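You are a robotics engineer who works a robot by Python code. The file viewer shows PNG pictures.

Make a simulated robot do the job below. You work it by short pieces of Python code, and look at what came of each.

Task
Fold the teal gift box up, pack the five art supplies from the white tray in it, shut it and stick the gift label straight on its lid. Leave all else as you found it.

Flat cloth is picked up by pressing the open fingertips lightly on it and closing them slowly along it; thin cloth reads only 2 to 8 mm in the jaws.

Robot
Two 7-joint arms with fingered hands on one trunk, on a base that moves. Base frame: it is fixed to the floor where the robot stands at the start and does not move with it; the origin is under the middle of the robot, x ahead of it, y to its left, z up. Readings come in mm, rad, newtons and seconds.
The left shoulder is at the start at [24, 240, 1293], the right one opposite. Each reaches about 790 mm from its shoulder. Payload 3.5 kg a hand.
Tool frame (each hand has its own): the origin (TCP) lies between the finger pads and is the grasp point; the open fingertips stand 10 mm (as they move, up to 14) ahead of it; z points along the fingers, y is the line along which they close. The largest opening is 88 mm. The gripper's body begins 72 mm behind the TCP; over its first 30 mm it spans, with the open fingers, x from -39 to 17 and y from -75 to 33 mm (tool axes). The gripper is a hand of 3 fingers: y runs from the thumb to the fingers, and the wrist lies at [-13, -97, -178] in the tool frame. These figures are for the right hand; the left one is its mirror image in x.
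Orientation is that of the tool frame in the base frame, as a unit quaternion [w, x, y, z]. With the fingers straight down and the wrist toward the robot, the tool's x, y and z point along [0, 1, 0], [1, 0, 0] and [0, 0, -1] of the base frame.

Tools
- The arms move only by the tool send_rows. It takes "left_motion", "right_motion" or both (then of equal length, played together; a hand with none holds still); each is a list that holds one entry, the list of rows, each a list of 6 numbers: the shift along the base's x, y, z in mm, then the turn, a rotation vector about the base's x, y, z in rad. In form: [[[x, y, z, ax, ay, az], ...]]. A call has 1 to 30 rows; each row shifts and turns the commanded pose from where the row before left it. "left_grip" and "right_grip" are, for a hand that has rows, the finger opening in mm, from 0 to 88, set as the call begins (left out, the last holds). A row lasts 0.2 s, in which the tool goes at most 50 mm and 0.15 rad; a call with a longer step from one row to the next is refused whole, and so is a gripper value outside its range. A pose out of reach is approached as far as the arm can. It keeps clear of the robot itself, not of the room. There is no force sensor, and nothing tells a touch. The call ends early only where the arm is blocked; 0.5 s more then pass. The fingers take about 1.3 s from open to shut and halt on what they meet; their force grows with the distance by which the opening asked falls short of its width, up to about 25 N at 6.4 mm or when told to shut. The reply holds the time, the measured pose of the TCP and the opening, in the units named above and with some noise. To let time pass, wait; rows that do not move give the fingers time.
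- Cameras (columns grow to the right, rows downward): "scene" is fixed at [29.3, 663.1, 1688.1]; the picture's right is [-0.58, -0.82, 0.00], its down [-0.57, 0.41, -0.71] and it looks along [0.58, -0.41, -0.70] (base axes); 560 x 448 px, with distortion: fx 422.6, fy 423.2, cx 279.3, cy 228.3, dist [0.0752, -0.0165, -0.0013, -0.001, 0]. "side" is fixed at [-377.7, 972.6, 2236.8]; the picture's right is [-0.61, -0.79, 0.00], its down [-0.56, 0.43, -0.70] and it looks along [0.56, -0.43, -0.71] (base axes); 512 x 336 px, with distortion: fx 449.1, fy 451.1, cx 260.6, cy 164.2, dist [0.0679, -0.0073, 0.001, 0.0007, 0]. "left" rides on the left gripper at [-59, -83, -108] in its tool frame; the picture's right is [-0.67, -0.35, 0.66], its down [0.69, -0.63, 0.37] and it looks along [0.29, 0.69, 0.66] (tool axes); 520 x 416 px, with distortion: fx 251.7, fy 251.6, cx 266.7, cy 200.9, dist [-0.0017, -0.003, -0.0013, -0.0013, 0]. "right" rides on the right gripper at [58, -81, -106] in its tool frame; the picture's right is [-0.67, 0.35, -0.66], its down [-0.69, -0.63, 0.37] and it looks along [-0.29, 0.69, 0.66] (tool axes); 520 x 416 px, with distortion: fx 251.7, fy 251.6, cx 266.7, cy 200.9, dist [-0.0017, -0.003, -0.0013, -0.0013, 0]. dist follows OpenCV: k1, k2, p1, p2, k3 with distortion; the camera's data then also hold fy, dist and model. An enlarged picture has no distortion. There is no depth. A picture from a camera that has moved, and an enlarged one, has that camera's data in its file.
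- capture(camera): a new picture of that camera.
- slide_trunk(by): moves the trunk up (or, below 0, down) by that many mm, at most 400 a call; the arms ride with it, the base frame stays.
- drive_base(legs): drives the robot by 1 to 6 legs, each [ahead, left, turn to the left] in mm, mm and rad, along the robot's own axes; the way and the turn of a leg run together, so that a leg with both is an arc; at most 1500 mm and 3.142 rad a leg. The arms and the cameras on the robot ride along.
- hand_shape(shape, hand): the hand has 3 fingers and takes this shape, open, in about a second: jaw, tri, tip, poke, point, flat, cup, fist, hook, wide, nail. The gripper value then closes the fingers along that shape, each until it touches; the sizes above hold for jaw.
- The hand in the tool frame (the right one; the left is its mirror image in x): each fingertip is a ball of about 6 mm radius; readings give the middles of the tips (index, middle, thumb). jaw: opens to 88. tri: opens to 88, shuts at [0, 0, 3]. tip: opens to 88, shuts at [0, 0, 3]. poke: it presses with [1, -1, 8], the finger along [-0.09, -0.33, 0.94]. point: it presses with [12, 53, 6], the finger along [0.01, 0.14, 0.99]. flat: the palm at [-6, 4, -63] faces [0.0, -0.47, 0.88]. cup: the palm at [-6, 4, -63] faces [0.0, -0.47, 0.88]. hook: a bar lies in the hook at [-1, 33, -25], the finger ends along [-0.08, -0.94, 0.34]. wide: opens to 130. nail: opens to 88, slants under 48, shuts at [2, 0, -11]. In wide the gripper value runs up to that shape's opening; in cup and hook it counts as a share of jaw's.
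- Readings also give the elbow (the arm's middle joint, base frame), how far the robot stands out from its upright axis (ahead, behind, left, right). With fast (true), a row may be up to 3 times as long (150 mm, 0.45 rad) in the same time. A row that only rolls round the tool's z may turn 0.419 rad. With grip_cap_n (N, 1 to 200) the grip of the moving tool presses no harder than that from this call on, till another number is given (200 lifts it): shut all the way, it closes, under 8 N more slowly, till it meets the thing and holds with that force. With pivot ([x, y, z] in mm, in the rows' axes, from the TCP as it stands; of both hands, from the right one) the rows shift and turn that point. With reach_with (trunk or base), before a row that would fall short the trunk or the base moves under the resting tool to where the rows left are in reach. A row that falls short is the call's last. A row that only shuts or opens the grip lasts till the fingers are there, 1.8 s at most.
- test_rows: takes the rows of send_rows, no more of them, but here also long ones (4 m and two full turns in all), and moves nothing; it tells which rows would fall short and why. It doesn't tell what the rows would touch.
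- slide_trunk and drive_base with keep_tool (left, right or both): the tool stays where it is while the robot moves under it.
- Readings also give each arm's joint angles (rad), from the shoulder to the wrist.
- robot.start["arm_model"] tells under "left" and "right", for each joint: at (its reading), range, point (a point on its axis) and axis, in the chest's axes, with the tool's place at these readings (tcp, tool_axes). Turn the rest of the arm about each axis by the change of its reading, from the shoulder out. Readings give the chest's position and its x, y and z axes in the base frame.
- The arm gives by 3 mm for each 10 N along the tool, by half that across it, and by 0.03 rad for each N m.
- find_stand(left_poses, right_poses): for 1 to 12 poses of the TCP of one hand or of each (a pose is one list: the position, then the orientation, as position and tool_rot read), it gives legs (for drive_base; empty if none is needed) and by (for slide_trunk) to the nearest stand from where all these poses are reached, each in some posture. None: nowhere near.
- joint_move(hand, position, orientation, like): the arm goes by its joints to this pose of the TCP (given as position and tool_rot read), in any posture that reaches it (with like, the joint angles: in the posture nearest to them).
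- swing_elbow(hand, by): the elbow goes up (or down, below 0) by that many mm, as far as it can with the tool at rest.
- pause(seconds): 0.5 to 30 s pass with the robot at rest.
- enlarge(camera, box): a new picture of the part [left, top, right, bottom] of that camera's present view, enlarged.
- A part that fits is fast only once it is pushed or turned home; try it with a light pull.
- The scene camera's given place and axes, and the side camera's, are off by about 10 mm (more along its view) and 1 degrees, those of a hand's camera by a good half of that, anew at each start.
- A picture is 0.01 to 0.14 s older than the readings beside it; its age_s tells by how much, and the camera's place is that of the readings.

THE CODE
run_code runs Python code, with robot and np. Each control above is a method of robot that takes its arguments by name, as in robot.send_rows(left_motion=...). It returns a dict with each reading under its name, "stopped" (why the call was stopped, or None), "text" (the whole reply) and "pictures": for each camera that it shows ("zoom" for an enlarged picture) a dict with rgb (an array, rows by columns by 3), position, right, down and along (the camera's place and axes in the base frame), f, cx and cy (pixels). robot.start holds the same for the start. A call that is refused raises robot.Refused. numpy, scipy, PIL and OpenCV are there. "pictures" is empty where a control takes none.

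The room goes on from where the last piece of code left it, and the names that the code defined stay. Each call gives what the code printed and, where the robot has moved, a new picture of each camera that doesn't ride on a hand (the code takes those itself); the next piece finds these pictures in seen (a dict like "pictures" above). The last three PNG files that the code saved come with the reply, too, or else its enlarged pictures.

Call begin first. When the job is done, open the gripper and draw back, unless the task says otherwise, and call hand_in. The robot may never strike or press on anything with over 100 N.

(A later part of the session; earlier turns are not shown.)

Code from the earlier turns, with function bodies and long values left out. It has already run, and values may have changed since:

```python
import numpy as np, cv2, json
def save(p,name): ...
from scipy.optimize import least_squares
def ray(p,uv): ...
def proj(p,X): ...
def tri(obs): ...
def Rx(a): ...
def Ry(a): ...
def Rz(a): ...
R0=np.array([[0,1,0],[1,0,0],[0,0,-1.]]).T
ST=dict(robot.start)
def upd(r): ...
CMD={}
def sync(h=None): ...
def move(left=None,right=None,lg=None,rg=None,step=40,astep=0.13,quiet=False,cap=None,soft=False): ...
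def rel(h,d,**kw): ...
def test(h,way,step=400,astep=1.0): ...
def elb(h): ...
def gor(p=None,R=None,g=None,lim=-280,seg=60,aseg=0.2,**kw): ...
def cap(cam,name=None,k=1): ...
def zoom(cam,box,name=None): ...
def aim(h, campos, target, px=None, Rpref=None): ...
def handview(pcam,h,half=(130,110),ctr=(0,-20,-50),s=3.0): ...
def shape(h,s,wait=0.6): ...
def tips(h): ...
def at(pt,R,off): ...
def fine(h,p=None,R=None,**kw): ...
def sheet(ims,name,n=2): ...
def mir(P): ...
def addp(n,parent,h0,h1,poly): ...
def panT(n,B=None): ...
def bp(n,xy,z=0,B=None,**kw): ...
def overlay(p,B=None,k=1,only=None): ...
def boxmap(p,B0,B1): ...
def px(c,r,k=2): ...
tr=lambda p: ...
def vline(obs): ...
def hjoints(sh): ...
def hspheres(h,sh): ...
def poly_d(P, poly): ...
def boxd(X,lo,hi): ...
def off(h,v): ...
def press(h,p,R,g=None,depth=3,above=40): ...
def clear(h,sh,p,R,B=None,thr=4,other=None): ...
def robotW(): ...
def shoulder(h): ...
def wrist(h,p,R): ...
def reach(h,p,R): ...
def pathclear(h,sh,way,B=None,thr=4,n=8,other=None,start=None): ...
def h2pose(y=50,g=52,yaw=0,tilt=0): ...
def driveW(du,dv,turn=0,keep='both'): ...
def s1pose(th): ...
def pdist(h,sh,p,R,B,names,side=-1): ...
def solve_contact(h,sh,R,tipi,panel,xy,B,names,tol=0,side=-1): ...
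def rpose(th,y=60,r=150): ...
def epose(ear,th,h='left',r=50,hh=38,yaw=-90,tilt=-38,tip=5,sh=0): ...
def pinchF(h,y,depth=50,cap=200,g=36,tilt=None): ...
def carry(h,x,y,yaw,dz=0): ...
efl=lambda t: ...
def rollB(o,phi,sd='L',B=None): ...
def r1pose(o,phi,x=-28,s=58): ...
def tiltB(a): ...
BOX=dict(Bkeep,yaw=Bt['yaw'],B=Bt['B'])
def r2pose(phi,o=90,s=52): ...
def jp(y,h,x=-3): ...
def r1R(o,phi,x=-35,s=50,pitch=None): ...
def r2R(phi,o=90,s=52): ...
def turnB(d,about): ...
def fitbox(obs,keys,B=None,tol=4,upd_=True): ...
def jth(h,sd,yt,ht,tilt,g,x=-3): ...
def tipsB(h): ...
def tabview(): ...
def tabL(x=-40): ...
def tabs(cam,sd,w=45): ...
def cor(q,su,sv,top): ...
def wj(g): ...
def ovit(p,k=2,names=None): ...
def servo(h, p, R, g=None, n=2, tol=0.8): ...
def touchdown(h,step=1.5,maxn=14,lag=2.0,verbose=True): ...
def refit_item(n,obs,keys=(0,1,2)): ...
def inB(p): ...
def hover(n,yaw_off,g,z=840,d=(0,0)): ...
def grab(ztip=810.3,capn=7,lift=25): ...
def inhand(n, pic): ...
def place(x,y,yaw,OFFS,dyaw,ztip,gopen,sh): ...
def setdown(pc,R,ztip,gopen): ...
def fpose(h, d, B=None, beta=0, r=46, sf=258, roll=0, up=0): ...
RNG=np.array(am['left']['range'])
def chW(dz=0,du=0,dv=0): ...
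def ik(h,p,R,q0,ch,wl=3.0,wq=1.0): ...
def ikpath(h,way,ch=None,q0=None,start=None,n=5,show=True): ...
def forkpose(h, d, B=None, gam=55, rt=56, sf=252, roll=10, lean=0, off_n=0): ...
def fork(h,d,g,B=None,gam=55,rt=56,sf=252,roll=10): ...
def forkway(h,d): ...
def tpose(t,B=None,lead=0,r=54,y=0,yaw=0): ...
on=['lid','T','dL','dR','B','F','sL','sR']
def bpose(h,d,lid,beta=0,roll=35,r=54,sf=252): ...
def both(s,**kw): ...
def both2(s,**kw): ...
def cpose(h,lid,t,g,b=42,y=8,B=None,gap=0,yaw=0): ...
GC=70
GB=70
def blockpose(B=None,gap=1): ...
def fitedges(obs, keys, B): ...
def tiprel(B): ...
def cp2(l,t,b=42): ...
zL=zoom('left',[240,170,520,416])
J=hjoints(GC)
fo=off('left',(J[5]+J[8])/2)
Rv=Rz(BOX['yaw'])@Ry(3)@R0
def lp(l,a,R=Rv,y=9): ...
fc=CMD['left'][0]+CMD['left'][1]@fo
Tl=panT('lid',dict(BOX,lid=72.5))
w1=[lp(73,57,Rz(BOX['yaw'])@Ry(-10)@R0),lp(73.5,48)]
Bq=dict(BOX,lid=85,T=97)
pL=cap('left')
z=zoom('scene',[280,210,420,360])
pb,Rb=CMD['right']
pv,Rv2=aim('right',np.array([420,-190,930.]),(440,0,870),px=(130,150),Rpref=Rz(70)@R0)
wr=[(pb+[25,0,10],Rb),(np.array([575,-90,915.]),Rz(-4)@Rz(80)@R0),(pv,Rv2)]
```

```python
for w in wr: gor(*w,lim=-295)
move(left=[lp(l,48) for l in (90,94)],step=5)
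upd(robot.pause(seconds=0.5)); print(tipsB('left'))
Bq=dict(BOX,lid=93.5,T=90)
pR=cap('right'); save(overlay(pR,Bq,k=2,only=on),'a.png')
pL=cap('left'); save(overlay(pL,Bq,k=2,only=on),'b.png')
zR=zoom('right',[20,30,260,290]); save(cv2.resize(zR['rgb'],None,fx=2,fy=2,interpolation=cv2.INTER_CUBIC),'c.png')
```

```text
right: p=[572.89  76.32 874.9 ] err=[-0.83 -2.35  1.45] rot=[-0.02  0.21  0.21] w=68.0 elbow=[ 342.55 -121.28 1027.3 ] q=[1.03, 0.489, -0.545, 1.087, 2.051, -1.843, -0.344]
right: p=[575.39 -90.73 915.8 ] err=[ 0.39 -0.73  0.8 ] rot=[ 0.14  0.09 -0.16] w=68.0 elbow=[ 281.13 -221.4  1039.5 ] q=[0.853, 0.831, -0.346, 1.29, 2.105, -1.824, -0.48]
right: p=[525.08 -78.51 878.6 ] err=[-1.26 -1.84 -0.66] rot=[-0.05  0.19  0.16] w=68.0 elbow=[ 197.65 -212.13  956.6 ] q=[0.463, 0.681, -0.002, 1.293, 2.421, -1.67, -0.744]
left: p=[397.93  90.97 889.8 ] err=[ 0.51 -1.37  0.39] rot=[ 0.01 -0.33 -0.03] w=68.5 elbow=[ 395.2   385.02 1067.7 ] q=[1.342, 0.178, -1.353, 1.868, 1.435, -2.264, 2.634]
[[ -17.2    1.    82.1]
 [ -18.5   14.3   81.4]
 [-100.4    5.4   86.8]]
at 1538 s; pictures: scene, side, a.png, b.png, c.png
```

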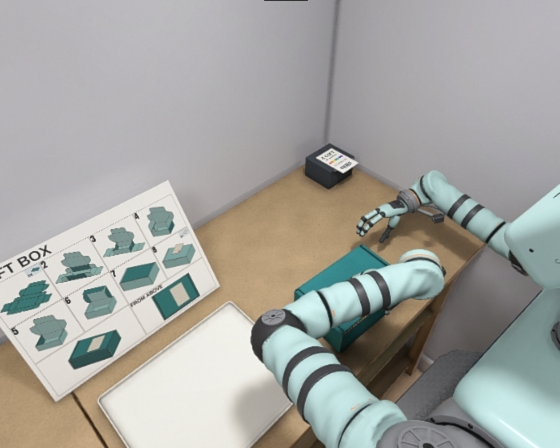

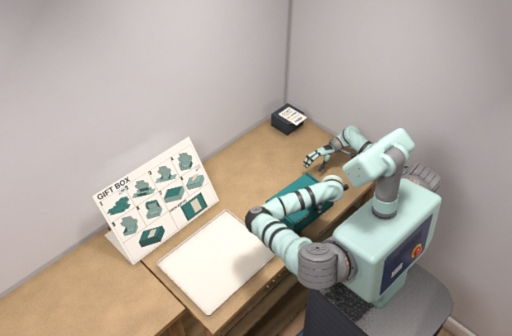

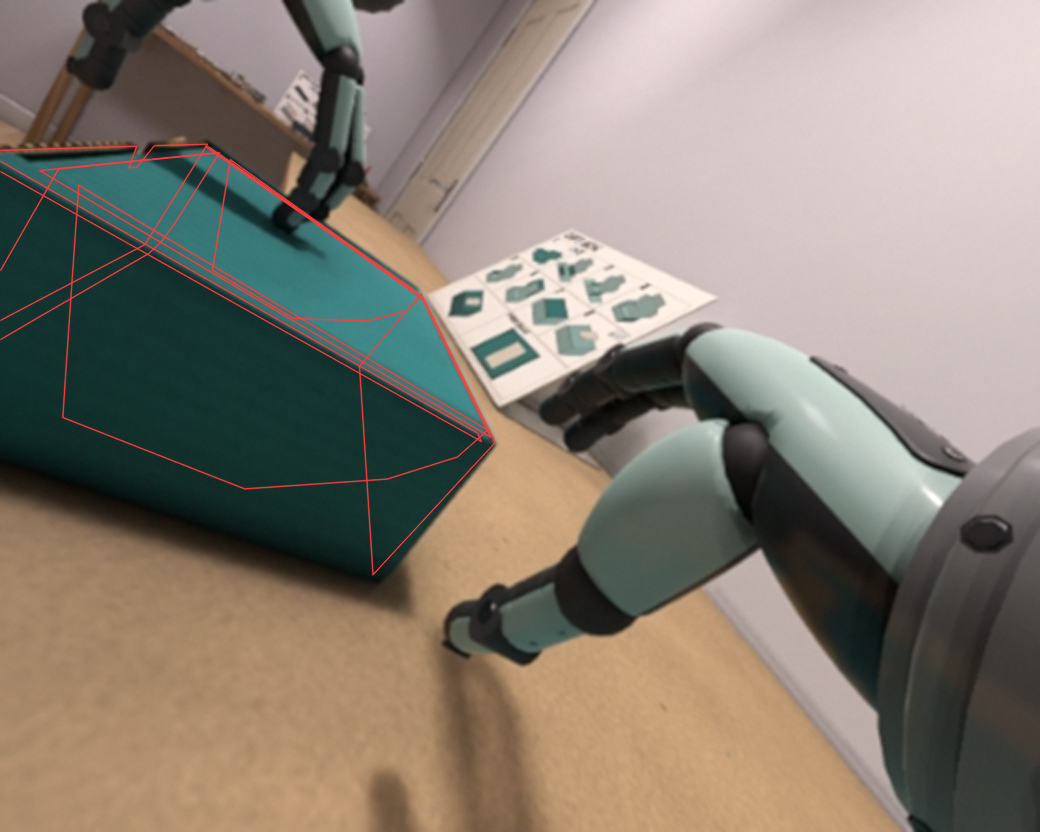

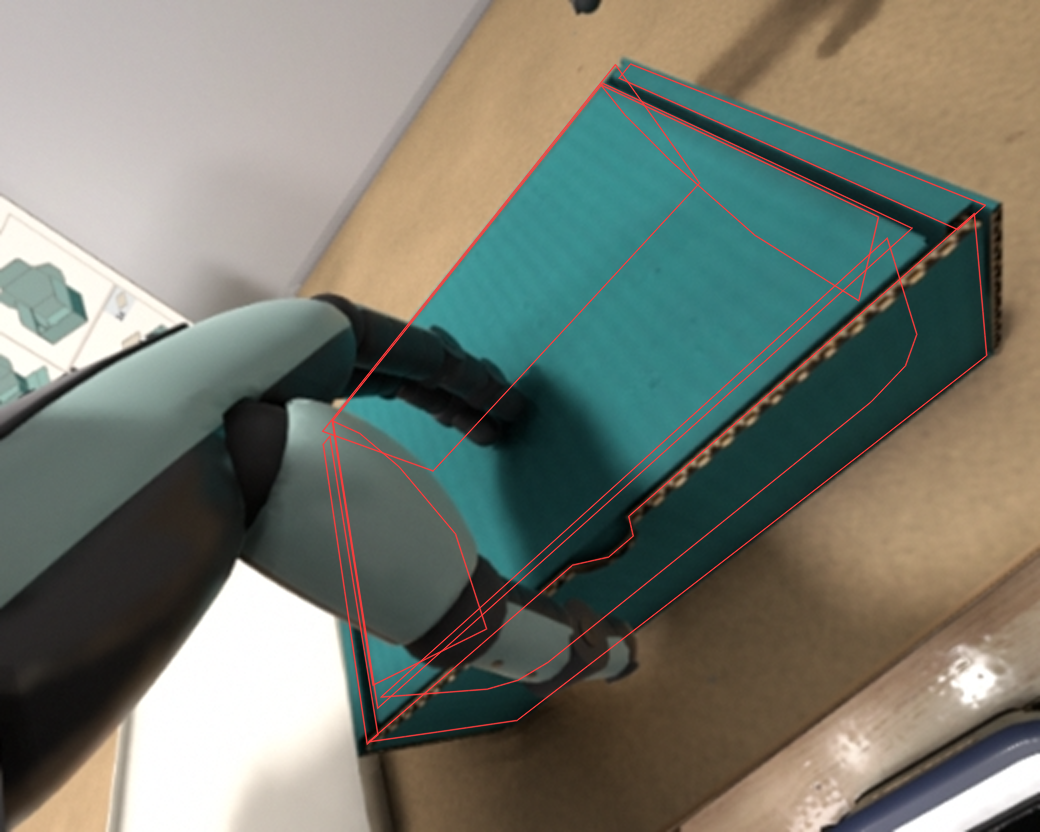

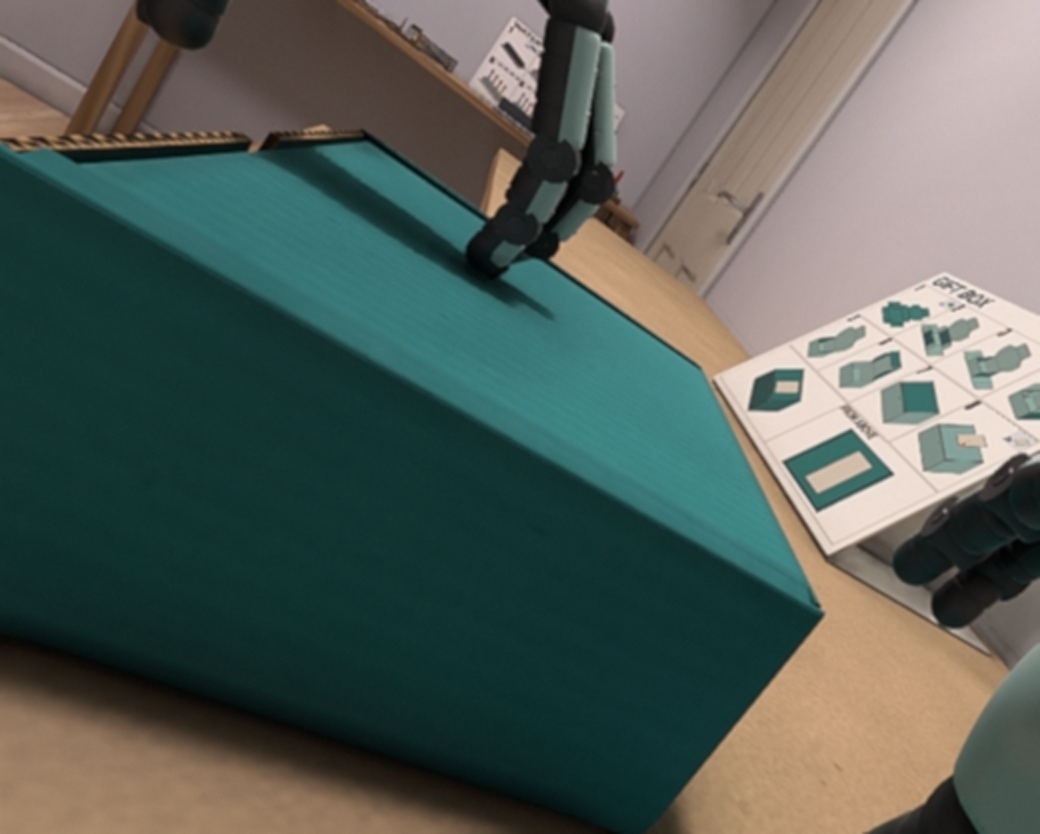

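```python
rel('left',[0,0,-3.5],step=3); upd(robot.pause(seconds=1.5)); print(tipsB('left'))
bx=[0,40,200,160]
ims=[zoom('right',bx)['rgb']]
rel('left',[0,0,13],step=3); 
for dt in (0.5,5,15):
    upd(robot.pause(seconds=dt)); ims.append(zoom('right',bx)['rgb'])
sheet(ims,'a.png',2)
```

```text
left: p=[397.07  91.31 887.1 ] err=[-0.34 -1.03  1.19] rot=[-0.08 -0.4   0.05] w=67.0 elbow=[ 389.66  384.58 1064.  ] q=[1.339, 0.176, -1.356, 1.862, 1.424, -2.258, 2.63]
[[ -18.2    1.4   79.9]
 [ -19.6   14.6   78.4]
 [-101.5    5.7   84.3]]
left: p=[397.    92.74 898.2 ] err=[-0.42  0.4  -0.71] rot=[-0.11  0.01  0.05] w=67.3 elbow=[ 399.26  384.48 1073.6 ] q=[1.365, 0.182, -1.339, 1.874, 1.475, -2.281, 2.649]
at 1562 s; pictures: scene, side, a.png
```

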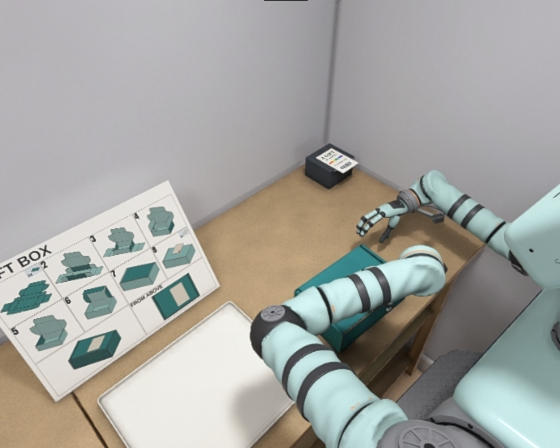

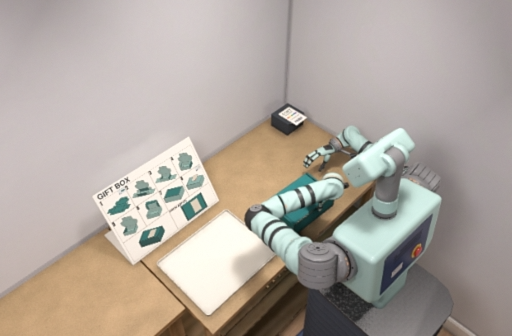

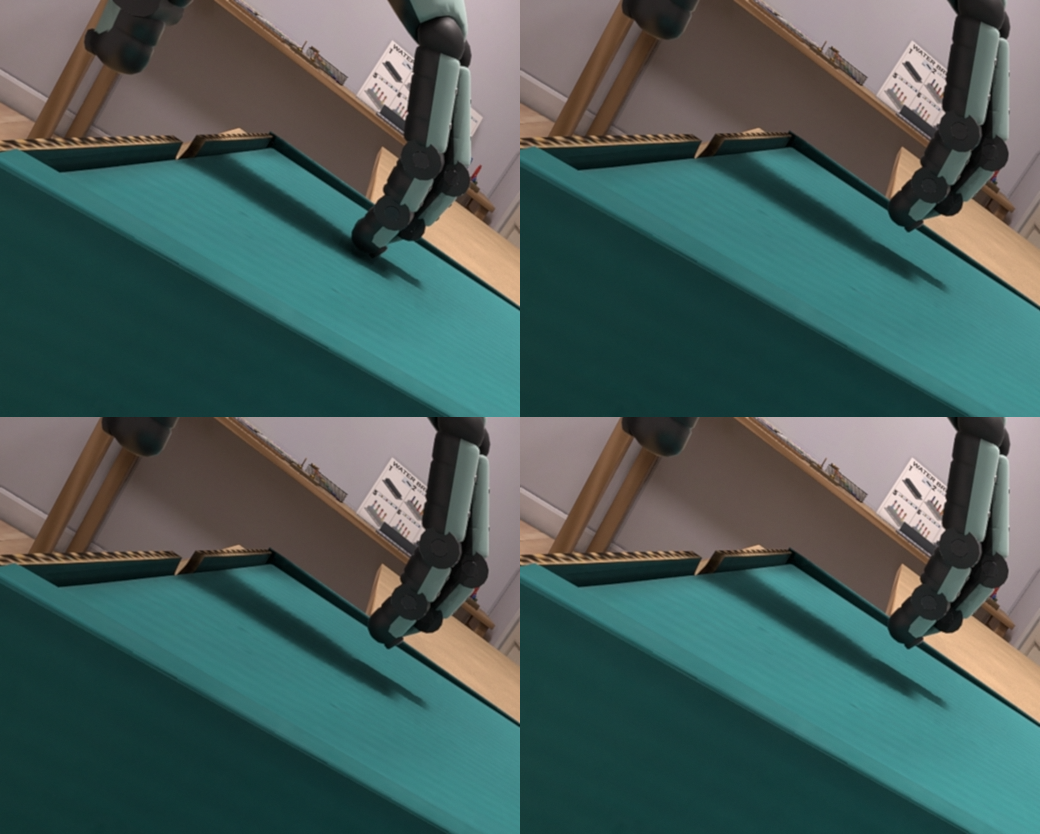

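```python
BOX.update(lid=95.3,T=89)
wl=[(CMD['left'][0]+[0,0,60],CMD['left'][1]),(np.array([470,330,1020.]),Rz(-60)@R0)]
print(pathclear('left',GC,wl,thr=8)); move(left=wl)
pv,Rv2=aim('right',np.array([640,-150,1010.]),(830,-275,870),px=(150,130),Rpref=Rz(10)@Ry(-35)@R0)
print(pv,Rv2.round(2),reach('right',pv,Rv2)); wr=[(CMD['right'][0]+[20,0,70],CMD['right'][1]),(pv,Rv2)]
print(pathclear('right',GB,wr,thr=10)); ikpath('right',wr,start=CMD['right'])
z1=zoom('scene',[295,135,375,195],'a.png'); z2=zoom('scene',[120,215,230,330]); save(cv2.resize(z2['rgb'],None,fx=2,fy=2,interpolation=cv2.INTER_CUBIC),'b.png')
z3=zoom('scene',[285,235,425,360]); save(cv2.resize(z3['rgb'],None,fx=2,fy=2,interpolation=cv2.INTER_CUBIC),'c.png')
```

```text
{}
left: p=[ 470.1   331.24 1017.  ] err=[ 0.1   1.24 -3.  ] rot=[-0.18 -0.27 -0.1 ] w=67.3 elbow=[ 309.13  658.55 1082.8 ] q=[0.871, 1.031, -0.469, 2.208, 1.833, -1.614, 0.642]
[ 697.42 -296.08  964.26] [[ 0.49  0.86  0.1 ]
 [ 0.78 -0.38 -0.5 ]
 [-0.39  0.33 -0.86]] 534
{}
   right [546. -77. 949.] e0.0 [ 0.58  0.64  0.13  1.32  2.38 -1.81 -0.51] elb [ 231. -204.  970.] reach 499
   right [ 697. -296.  964.] e0.0 [ 0.9   0.53  0.04  1.12  0.12 -1.35  0.7 ] elb [ 314. -154. 1013.] reach 528
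at 1565 s; pictures: scene, side, a.png, b.png, c.png
```

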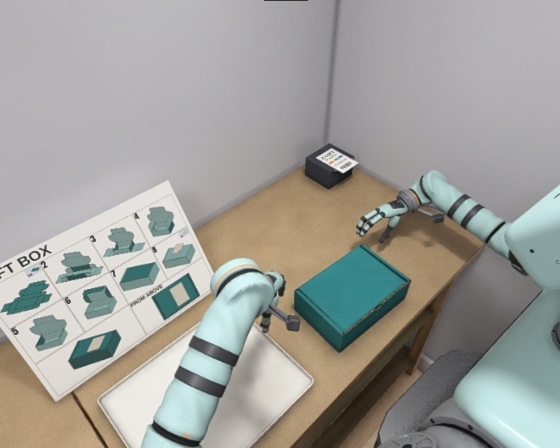

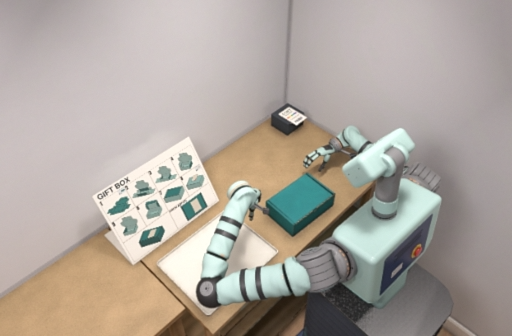

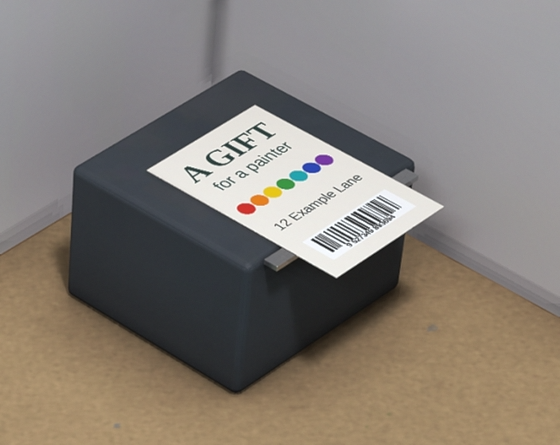

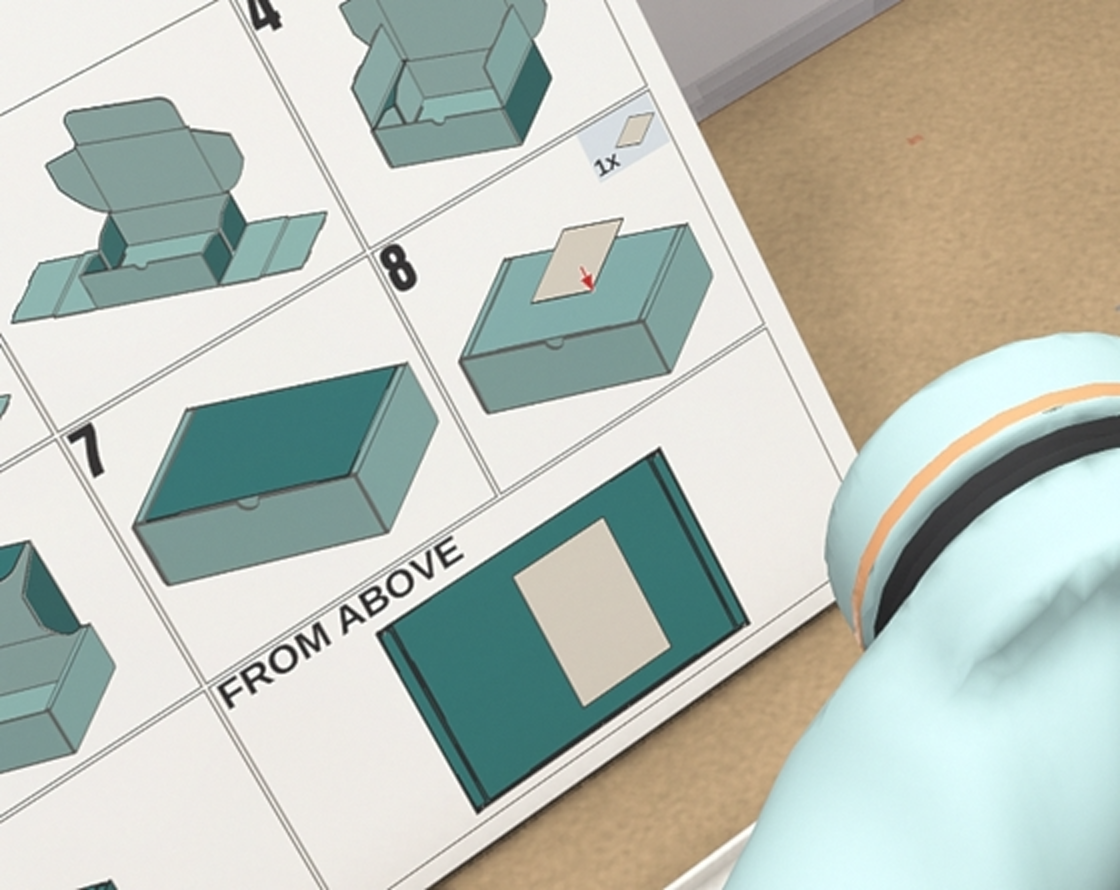

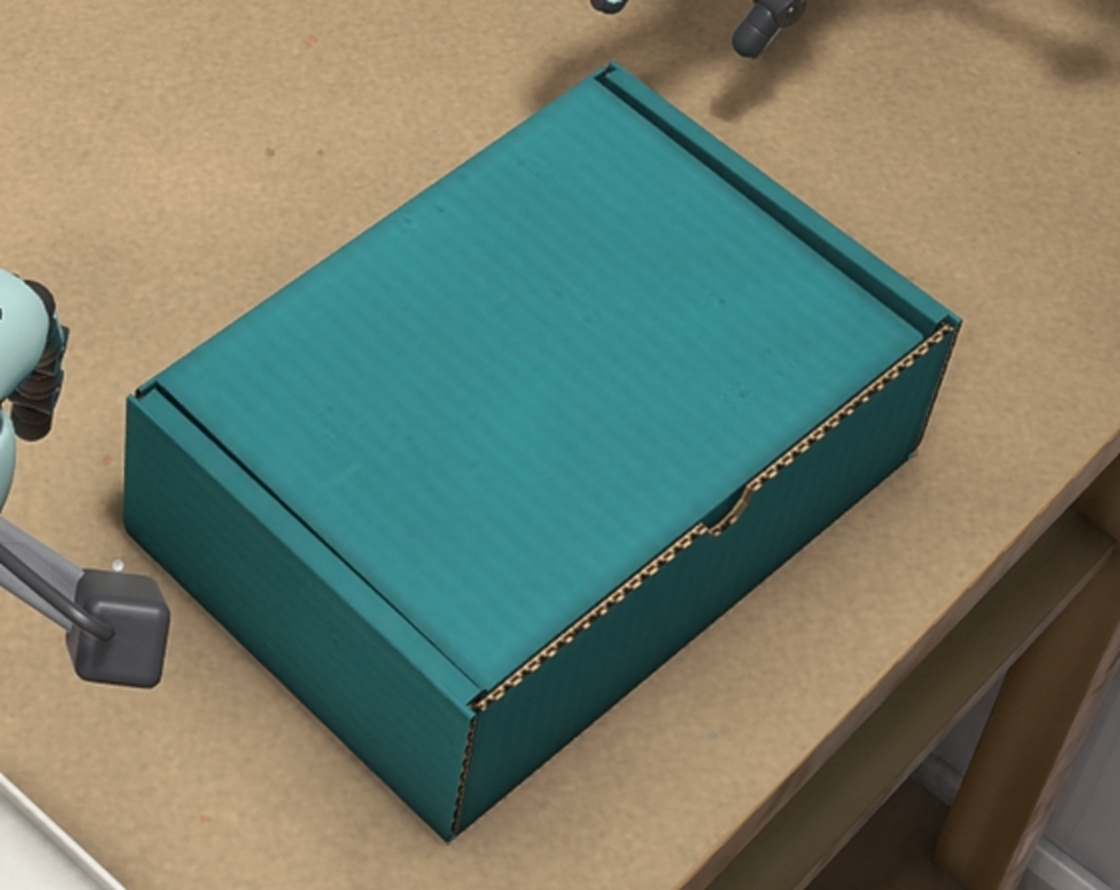

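```python
src=np.float32([(378,633),(660,449),(748,622),(478,812)]); dst=np.float32([(117,78.5),(-117,78.5),(-117,-78.5),(117,-78.5)])
H=cv2.getPerspectiveTransform(src,dst); print(cv2.perspectiveTransform(np.float32([[(514,576),(603,518),(670,645),(583,706)]]),H).round(1))
pv,Rv2=aim('right',np.array([640,-170,1010.]),(830,-275,870),px=(170,170),Rpref=Rz(20)@Ry(-35)@R0)
wr=[(CMD['right'][0]+[20,0,70],CMD['right'][1]),(pv,Rv2)]
print(pv,Rv2.round(2),reach('right',pv,Rv2),pathclear('right',30,wr,thr=25)); ikpath('right',wr,start=CMD['right'])
```

```text
[[[ 18.   58. ]
  [-56.8  57.6]
  [-57.4 -57.1]
  [ 18.5 -57.3]]]
[ 729.42 -296.81  958.53] [[ 0.3   0.93  0.21]
 [ 0.88 -0.19 -0.43]
 [-0.36  0.31 -0.88]] 553 {'ixTip-oR': 22.8, 'ixTip-sR': 23.9}
   right [546. -77. 949.] e0.0 [ 0.58  0.64  0.13  1.32  2.38 -1.81 -0.51] elb [ 231. -204.  970.] reach 499
   right [ 729. -297.  959.] e0.0 [ 0.95  0.58  0.03  0.96  0.31 -1.08  0.38] elb [ 320. -165. 1033.] reach 547
at 1565 s; pictures: none, as the robot has not moved
```

```python
pv,Rv3=aim('left',np.array([560,470,960.]),(740,450,860),px=(370,150),Rpref=Rz(-10)@Ry(-40)@R0)
print(pv,Rv3.round(2),reach('left',pv,Rv3),pathclear('left',GC,[(pv,Rv3)],thr=15)); ikpath('left',[(pv,Rv3)],start=CMD['left'])
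z2=zoom('scene',[145,265,208,326]); z4=zoom('scene',[62,322,130,376])
def rect(z,pts,W=1000,Hh=680,m=120):
    H=cv2.getPerspectiveTransform(np.float32(pts),np.float32([(m,m),(W-m,m),(W-m,Hh-m),(m,Hh-m)])); return cv2.warpPerspective(z['rgb'],H,(W,Hh),flags=cv2.INTER_CUBIC)
save(cv2.resize(z2['rgb'],None,fx=2,fy=2,interpolation=cv2.INTER_CUBIC),'a.png');save(cv2.resize(z4['rgb'],None,fx=2,fy=2,interpolation=cv2.INTER_CUBIC),'b.png')
```

```text
[676.84 533.02 900.31] [[ 0.03  0.92  0.39]
 [ 1.   -0.07  0.07]
 [ 0.09  0.39 -0.92]] 439 {'md2-card': -6.5}
   left [677. 533. 900.] e0.0 [ 0.49  0.74 -0.19  1.64  0.63 -1.03  0.69] elb [251. 628. 971.] reach 443
at 1565 s; pictures: a.png, b.png
```

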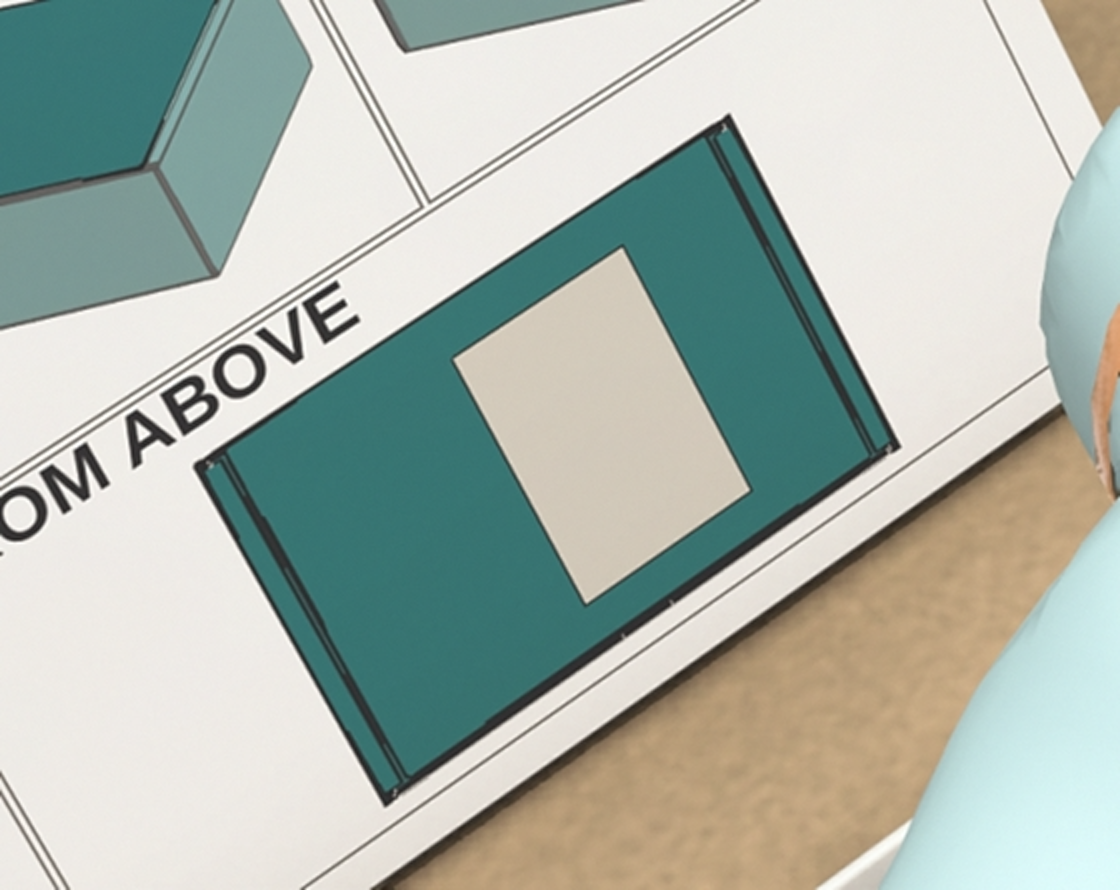

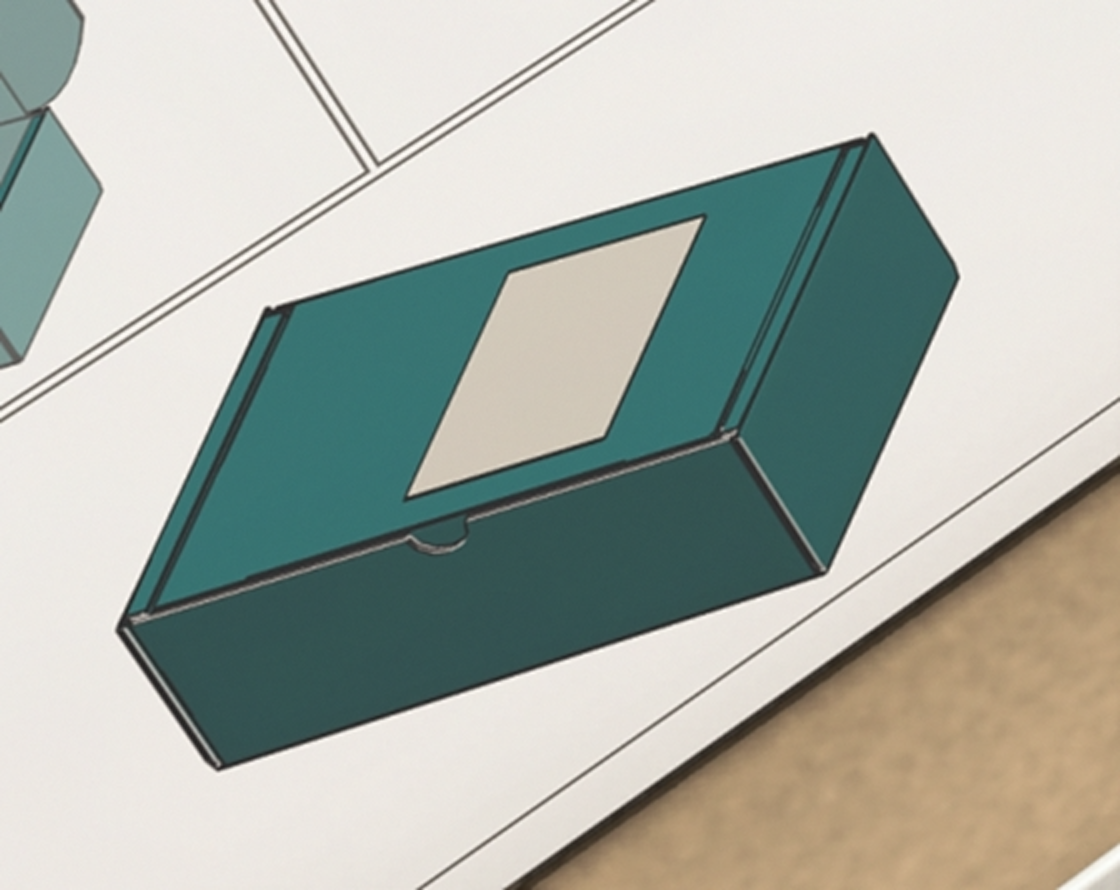

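```python
src=np.float32([(194,466),(729,114),(900,446),(386,805)]); dst=np.float32([(117.3,78.7),(-117.3,78.7),(-117.3,-78.7),(117.3,-78.7)])
H=cv2.getPerspectiveTransform(src,dst); print(cv2.perspectiveTransform(np.float32([[(453,359),(624,246),(751,490),(585,605)]]),H).round(1))
pv,Rv2=aim('right',np.array([620,-160,1010.]),(830,-275,870),px=(170,170),Rpref=Rz(20)@Ry(-35)@R0)
wr=[(CMD['right'][0]+[20,0,70],CMD['right'][1]),(pv,Rv2)]
print(pv,pathclear('right',30,wr,thr=15))
gor(*wr[0],g=30); gor(*wr[1])
upd(robot.pause(seconds=0.5))
pR1=cap('right','a.png',2)
uv=proj(pR1,np.array([830,-275,870.])); print(uv)
zR1=zoom('right',[max(0,uv[0]-110),max(0,uv[1]-88),uv[0]+110,uv[1]+88]); save(cv2.resize(zR1['rgb'],None,fx=2,fy=2,interpolation=cv2.INTER_CUBIC),'b.png')
save(cv2.resize(z1['rgb'],None,fx=2,fy=2,interpolation=cv2.INTER_CUBIC),'c.png')
```

```text
[[[ 17.6  57.3]
  [-58.4  57.1]
  [-57.9 -57.6]
  [ 18.1 -57.6]]]
[ 710.79 -287.72  963.4 ] {}
right: p=[545.5  -75.56 946.4 ] err=[-0.85  1.1  -2.86] rot=[-0.26  0.21  0.28] w=28.7 elbow=[ 221.18 -224.67  986.2 ] q=[0.565, 0.757, -0.019, 1.337, 2.457, -1.662, -0.602]
right: p=[ 712.09 -288.14  963.4 ] err=[ 1.3  -0.42 -0.  ] rot=[ 0.12  0.18 -0.03] w=28.7 elbow=[ 292.22 -192.28 1022.5 ] q=[0.85, 0.681, -0.103, 1.171, 0.396, -1.161, 0.574]
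[169.73 169.55]
at 1575 s; pictures: scene, side, a.png, b.png, c.png
```

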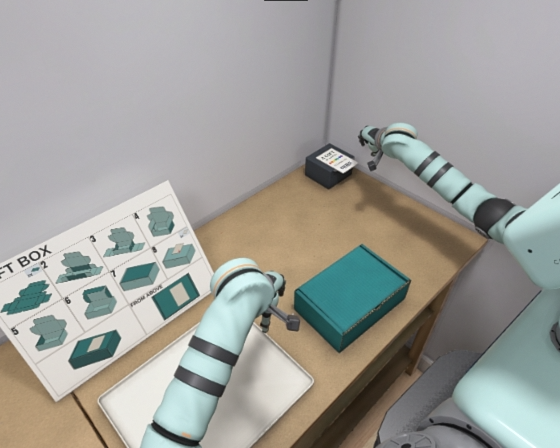

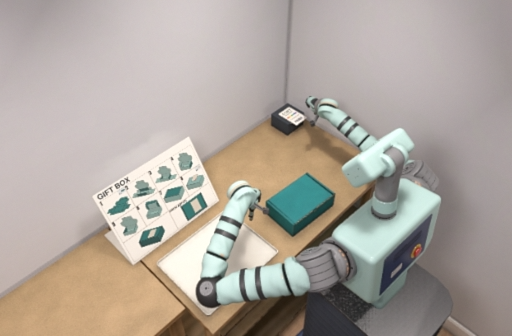

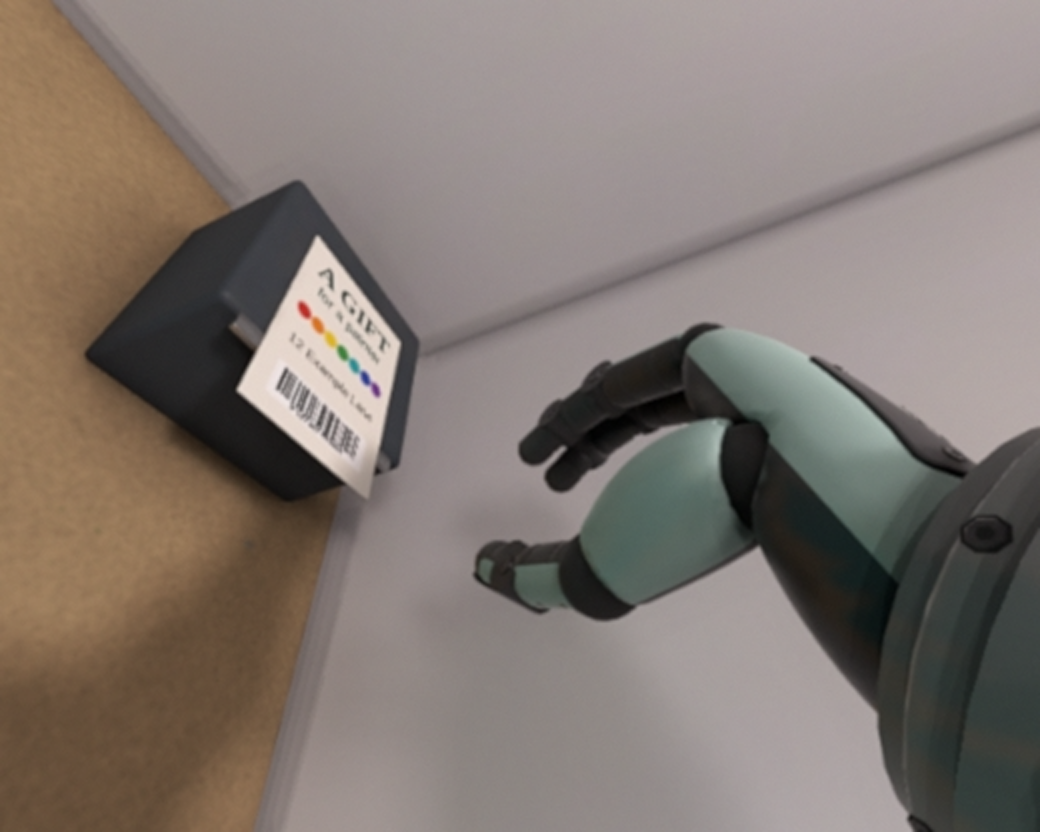

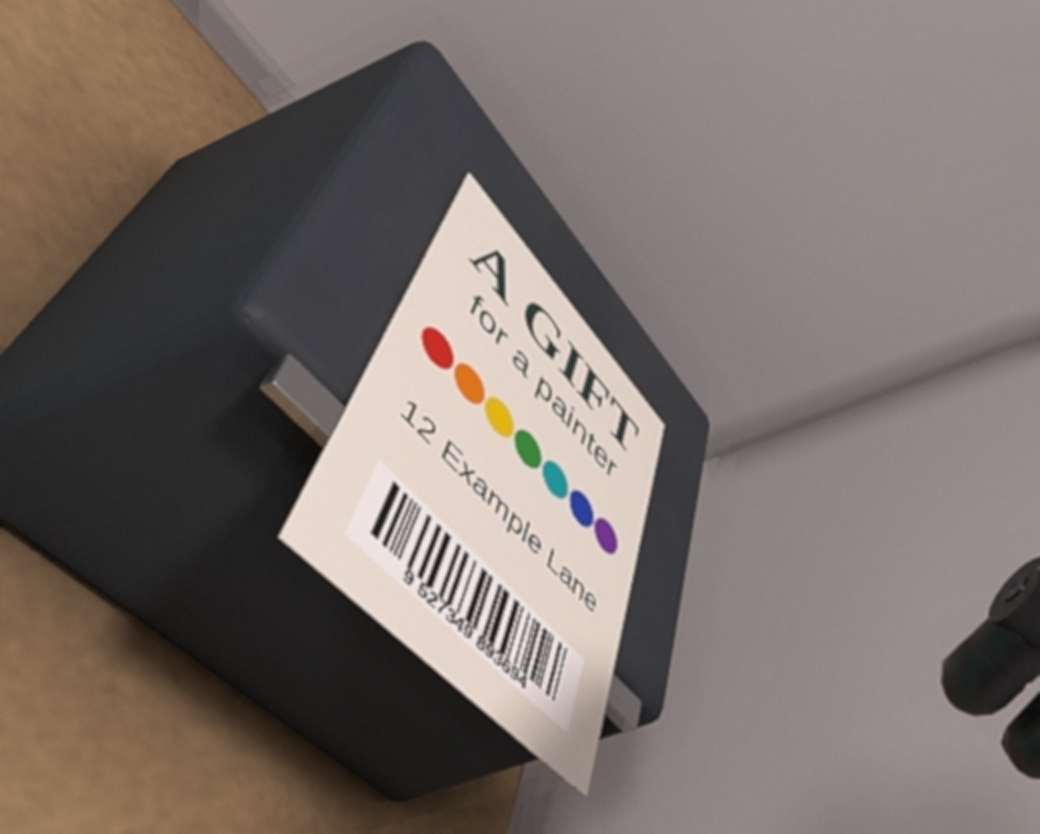

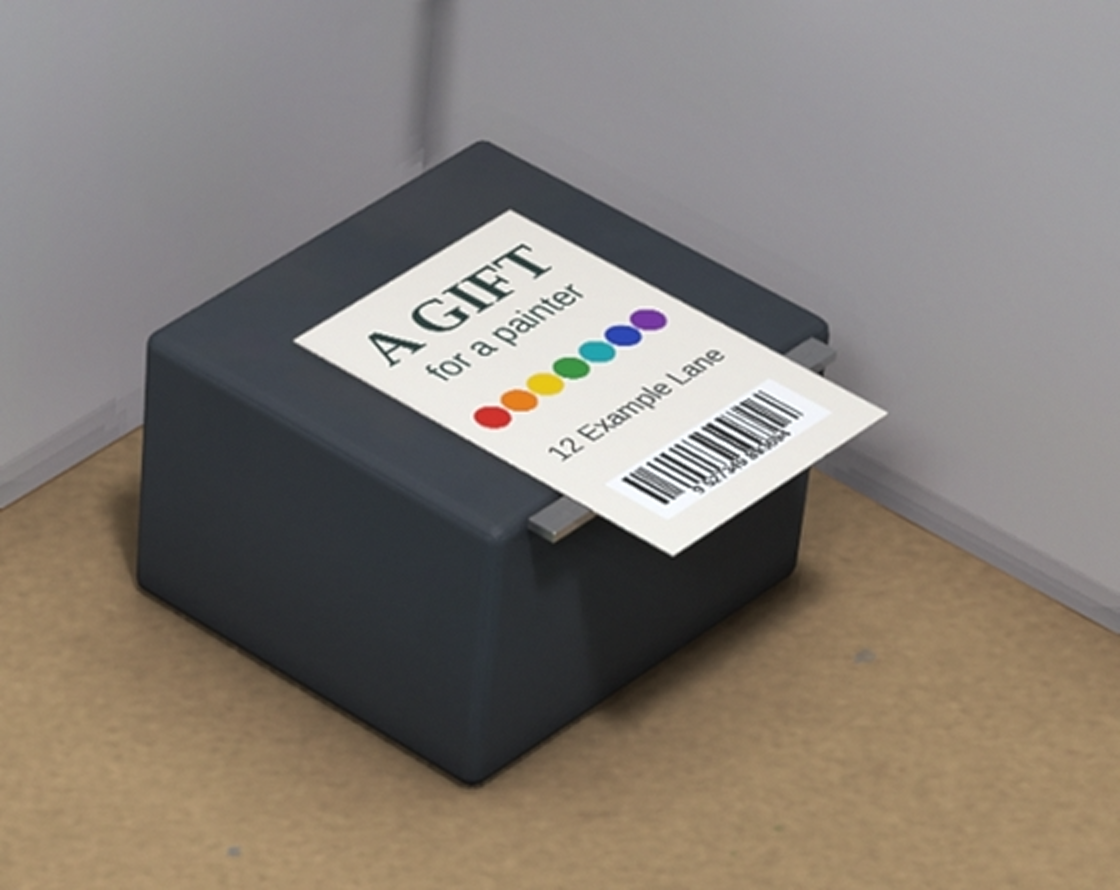

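```python
LA=[(469,172),(665,426),(587,797),(278,537)]; LS=[(293,340),(511,209),(887,412),(674,556)]
LC=np.array([tri([(zR1,px(*a)),(z1,px(*b))])[0] if False else 0 for a,b in zip(LA,LS)])
def tri2(obs):
    A=np.zeros((3,3));b=np.zeros(3);rs=[]
    for p,uv in obs:
        d=ray(p,uv); d=d[1] if isinstance(d,tuple) else d; d=d/np.linalg.norm(d); o=np.array(p['position']); M=np.eye(3)-np.outer(d,d); A+=M;b+=M@o; rs.append((M,o))
    x=np.linalg.solve(A,b); return x,max(np.linalg.norm(M@(x-o)) for M,o in rs)
LC=[]
for a,b in zip(LA,LS):
    x,e=tri2([(zR1,px(*a)),(z1,px(*b))]); LC.append(x); print(x.round(1),round(e,1))
LC=np.array(LC); print([np.linalg.norm(LC[i]-LC[(i+1)%4]).round(1) for i in range(4)])
for nme,a,b in(('barL',(260,384),(553,532)),('barR',(641,716),(836,353)),('topFL',(240,313),(495,538)),('topBL',(424,41),(148,338)),('baseFR',(398,800),(796,571)),('baseBL',(178,161),(137,585))):
    x,e=tri2([(zR1,px(*a)),(z1,px(*b))]); print(nme,x.round(1),round(e,1))
def fitlabel(obs,x0,Lw=76,Ll=114.7):
    Q=np.array([(Ll/2,Lw/2,0),(Ll/2,-Lw/2,0),(-Ll/2,-Lw/2,0),(-Ll/2,Lw/2,0)])
    def f(x):
        X=Q@(Rz(x[3])@Ry(x[4])@Rx(x[5])).T+x[:3]; return np.concatenate([proj(p,X[i])-np.array(uv) for p,i,uv in obs])
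    s=least_squares(f,x0); print(s.x.round(1),s.fun.round(1)); return s.x
xl=fitlabel([(zR1,i,px(*a)) for i,a in enumerate(LA)],[820,-275,875,0,0,0])
xl=fitlabel([(z1,i,px(*a)) for i,a in enumerate(LS)],[820,-275,875,0,0,0])
```

```text
[ 868.9 -237.3  875.4] 0.1
[ 869.  -313.8  875.1] 0.1
[ 759.3 -319.1  870.1] 0.1
[ 754.8 -237.5  874.6] 0.2
[np.float64(76.6), np.float64(109.9), np.float64(81.8), np.float64(114.1)]
barL [ 779.1 -225.3  873.4] 1.3
barR [ 771.8 -314.2  883.2] 0.7
topFL [ 789.5 -217.7  871. ] 0.5
topBL [ 895.6 -216.8  872.3] 0.5
baseFR [ 787.5 -332.6  802.1] 0.2
baseBL [ 895.1 -216.   801.8] 0.0
[ 811.2 -275.1  875.5   -0.1    0.    -0.3] [-0.   0.4  0.  -0.6 -0.1  0.4  0.1 -0.2]
[ 817.1 -282.1  869.2   -0.1   -0.2   -0.3] [ 0.5  0.2 -0.6 -0.2  0.5  0.2 -0.5 -0.2]
at 1575 s; pictures: none, as the robot has not moved
```

```python
print(hjoints(0),ST['trunk travel left (down, up)'],shoulder('right'),shoulder('left'))
def Rpick(opt,phi,yaw=0):
    zt=np.array([np.cos(np.radians(phi)),0,-np.sin(np.radians(phi))]); yt=np.array([np.sin(np.radians(phi)),0,np.cos(np.radians(phi))])*(1 if opt==1 else -1)
    return Rz(yaw)@np.c_[np.cross(yt,zt),yt,zt]
rng=np.random.default_rng(0)
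def allsol(h,p,R,ch,n=25):
    S=[]
    for i in range(n):
        q0=RNG[:,0]+rng.random(7)*(RNG[:,1]-RNG[:,0]); q0[:4]=[0.7,0.5,-0.2,1.4]
        q,e,el=ik(h,p,R,q0,ch,wq=0.05)
        if e<0.5 and not any(np.abs(q[4:]-s[0][4:]).max()<0.5 for s in S): S.append((q,el))
    for q,el in S: print('    ',q.round(2),el.round(0))
for opt,phi,phi2 in((1,28,15),(2,0,18)):
    R=Rpick(opt,phi); p=np.array([766,-275,875.])-R[:,2]*3
    print('opt',opt,'pick',clear('right',24,p,R,thr=20)); allsol('right',p,R,chW(-90,40,-50))
    R=Rpick(opt,phi2,-4); p=np.array([412,64,905.]); print('  place',clear('right',0,p,R,thr=8)); allsol('right',p,R,chW(0,-110,-50))
```

```text
[[  0. -27. -41.]
 [  0. -14. -14.]
 [ -1.  -3.   2.]
 [  5.  17. -29.]
 [  5.   9.  -8.]
 [  4.   3.   3.]
 [ -9.  27. -26.]
 [ -9.  15.  -7.]
 [ -9.   3.   2.]] [-246.0, 209.0] [  91.11  -27.31 1170.94] [ 117.22  448.61 1171.17]
opt 1 pick {'ix2-disp': 21.5, 'thTip-disp': 23.2, 'md2-disp': 23.3, 'ixTip-disp': 10.9, 'mdTip-disp': 11.0}
     [ 0.59  0.7  -0.16  1.16 -2.63 -0.15 -2.84] [ 275. -259.  886.]
     [ 0.75  0.17  0.76  1.17 -1.98  0.69  1.47] [ 321. -130.  852.]
     [ 0.59  0.7  -0.15  1.16  0.36  0.14  0.29] [ 275. -257.  885.]
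     [ 0.59  0.56  0.07  1.15  2.36 -0.19 -1.75] [ 280. -229.  865.]
     [ 0.59  0.61 -0.    1.16 -0.53  0.15  1.04] [ 278. -239.  871.]
     [ 0.69  0.93 -0.6   1.16 -1.57 -0.41  2.88] [ 280. -297.  936.]
     [ 0.75  0.17  0.75  1.17  1.52 -0.69 -1.31] [ 321. -131.  852.]
     [ 0.78  1.02 -0.84  1.17  1.51  0.55 -0.51] [ 288. -307.  963.]
     [ 0.59  0.52  0.13  1.16 -1.08  0.22  1.43] [ 282. -221.  861.]
  place {'th1-F': 7.6, 'thMeta-F': 7.8}
     [ 0.45  0.46 -1.09  1.77  1.2   1.5  -1.78] [  82. -185.  905.]
     [ 0.07  0.1  -0.61  1.75  0.89  0.81 -1.43] [-26. -91. 864.]
     [ 0.34  0.39 -0.97  1.76 -1.24 -1.33  2.16] [  53. -170.  890.]
     [ 0.07  0.1  -0.61  1.75 -1.82 -0.82  2.14] [-26. -91. 864.]
opt 2 pick {'cam-wall': 20.0, 'ix2-disp': 25.5, 'thTip-disp': 18.4, 'md2-disp': 25.0, 'ixTip-disp': 15.5, 'mdTip-disp': 15.5}
     [ 1.09  1.18 -1.13  1.31 -2.31  0.57  0.52] [ 312. -317. 1041.]
     [ 0.88  1.06 -0.72  1.3   1.11 -0.76 -2.5 ] [ 303. -310.  992.]
     [ 1.21 -0.05  1.34  1.31  0.23 -1.42  2.53] [398. -47. 939.]
     [ 1.81  1.06 -2.43  1.3   2.74  0.17  2.7 ] [ 367. -259. 1159.]
     [ 1.48  1.21 -1.81  1.31 -2.36  0.29  1.08] [ 335. -302. 1108.]
     [ 1.65  0.02  2.09  1.31  2.27  1.22 -1.84] [ 434.  -30. 1049.]
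  place {'md2-F': 4.4, 'md1-F': 3.4, 'md2-lid': 7.8, 'md1-lid': 7.8}
     [ 0.5   0.1  -0.56  2.02  0.71 -2.28 -1.63] [106. -85. 895.]
     [ 2.01  0.51 -2.18  2.04 -2.63  1.14  2.02] [ 276.  -92. 1278.]
     [ 0.5   0.1  -0.56  2.03  2.2   2.28 -0.14] [106. -86. 895.]
     [ 1.91  0.58 -2.07  2.05  1.16 -1.27 -0.56] [ 279. -119. 1253.]
at 1575 s; pictures: none, as the robot has not moved
```

```python
driveW(8,-50); upd(robot.slide_trunk(by=-50,keep_tool='both')); sync(); print(shoulder('right'),shoulder('left'),elb('right'),elb('left'))
PHI=29; Rp=Rpick(1,PHI); pin=np.array([766.5,-275.3,876.5]); pp=pin-Rp[:,2]*2.5
wr=[(np.array([700,-275,930.]),Rpick(1,45)),(pp+[-50,0,12],Rp),(pp+[-30,0,0],Rp)]
print(pathclear('right',26,wr,thr=25)); ikpath('right',wr+[(pp,Rp)],start=CMD['right'],n=6); print(test('right',wr+[(pp,Rp)]))
```

```text
robot (np.float64(48.4), np.float64(160.1), np.float64(-3.1)) [728.0, 247.0, 568.0, 442.0]
[ 117.14  -78.97 1114.68] [ 142.7   396.77 1114.35] [ 321.9  -227.35  953.5 ] [ 299.59  653.98 1077.6 ]
{}
   right [ 700. -275.  930.] e0.0 [ 0.52  0.79  0.01  1.53  0.76 -0.51  0.29] elb [ 226. -287.  922.] reach 463
   right [ 714. -275.  890.] e0.0 [ 0.51  0.71 -0.1   1.3   0.58  0.12  0.07] elb [ 225. -266.  902.] reach 503
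   right [ 734. -275.  878.] e0.0 [ 0.59  0.71 -0.18  1.16  0.56  0.21  0.08] elb [ 247. -262.  911.] reach 523
   right [ 764. -275.  878.] e0.0 [ 0.72  0.71 -0.28  0.97  0.53  0.29  0.12] elb [ 281. -254.  930.] reach 546
every row is in reach
right fingertips at the last pose, as now bent (base frame): [[811.0, -145.0, 894.0], [813.0, -159.0, 894.0], [789.0, -153.0, 857.0]]
at 1579 s; pictures: scene, side
```

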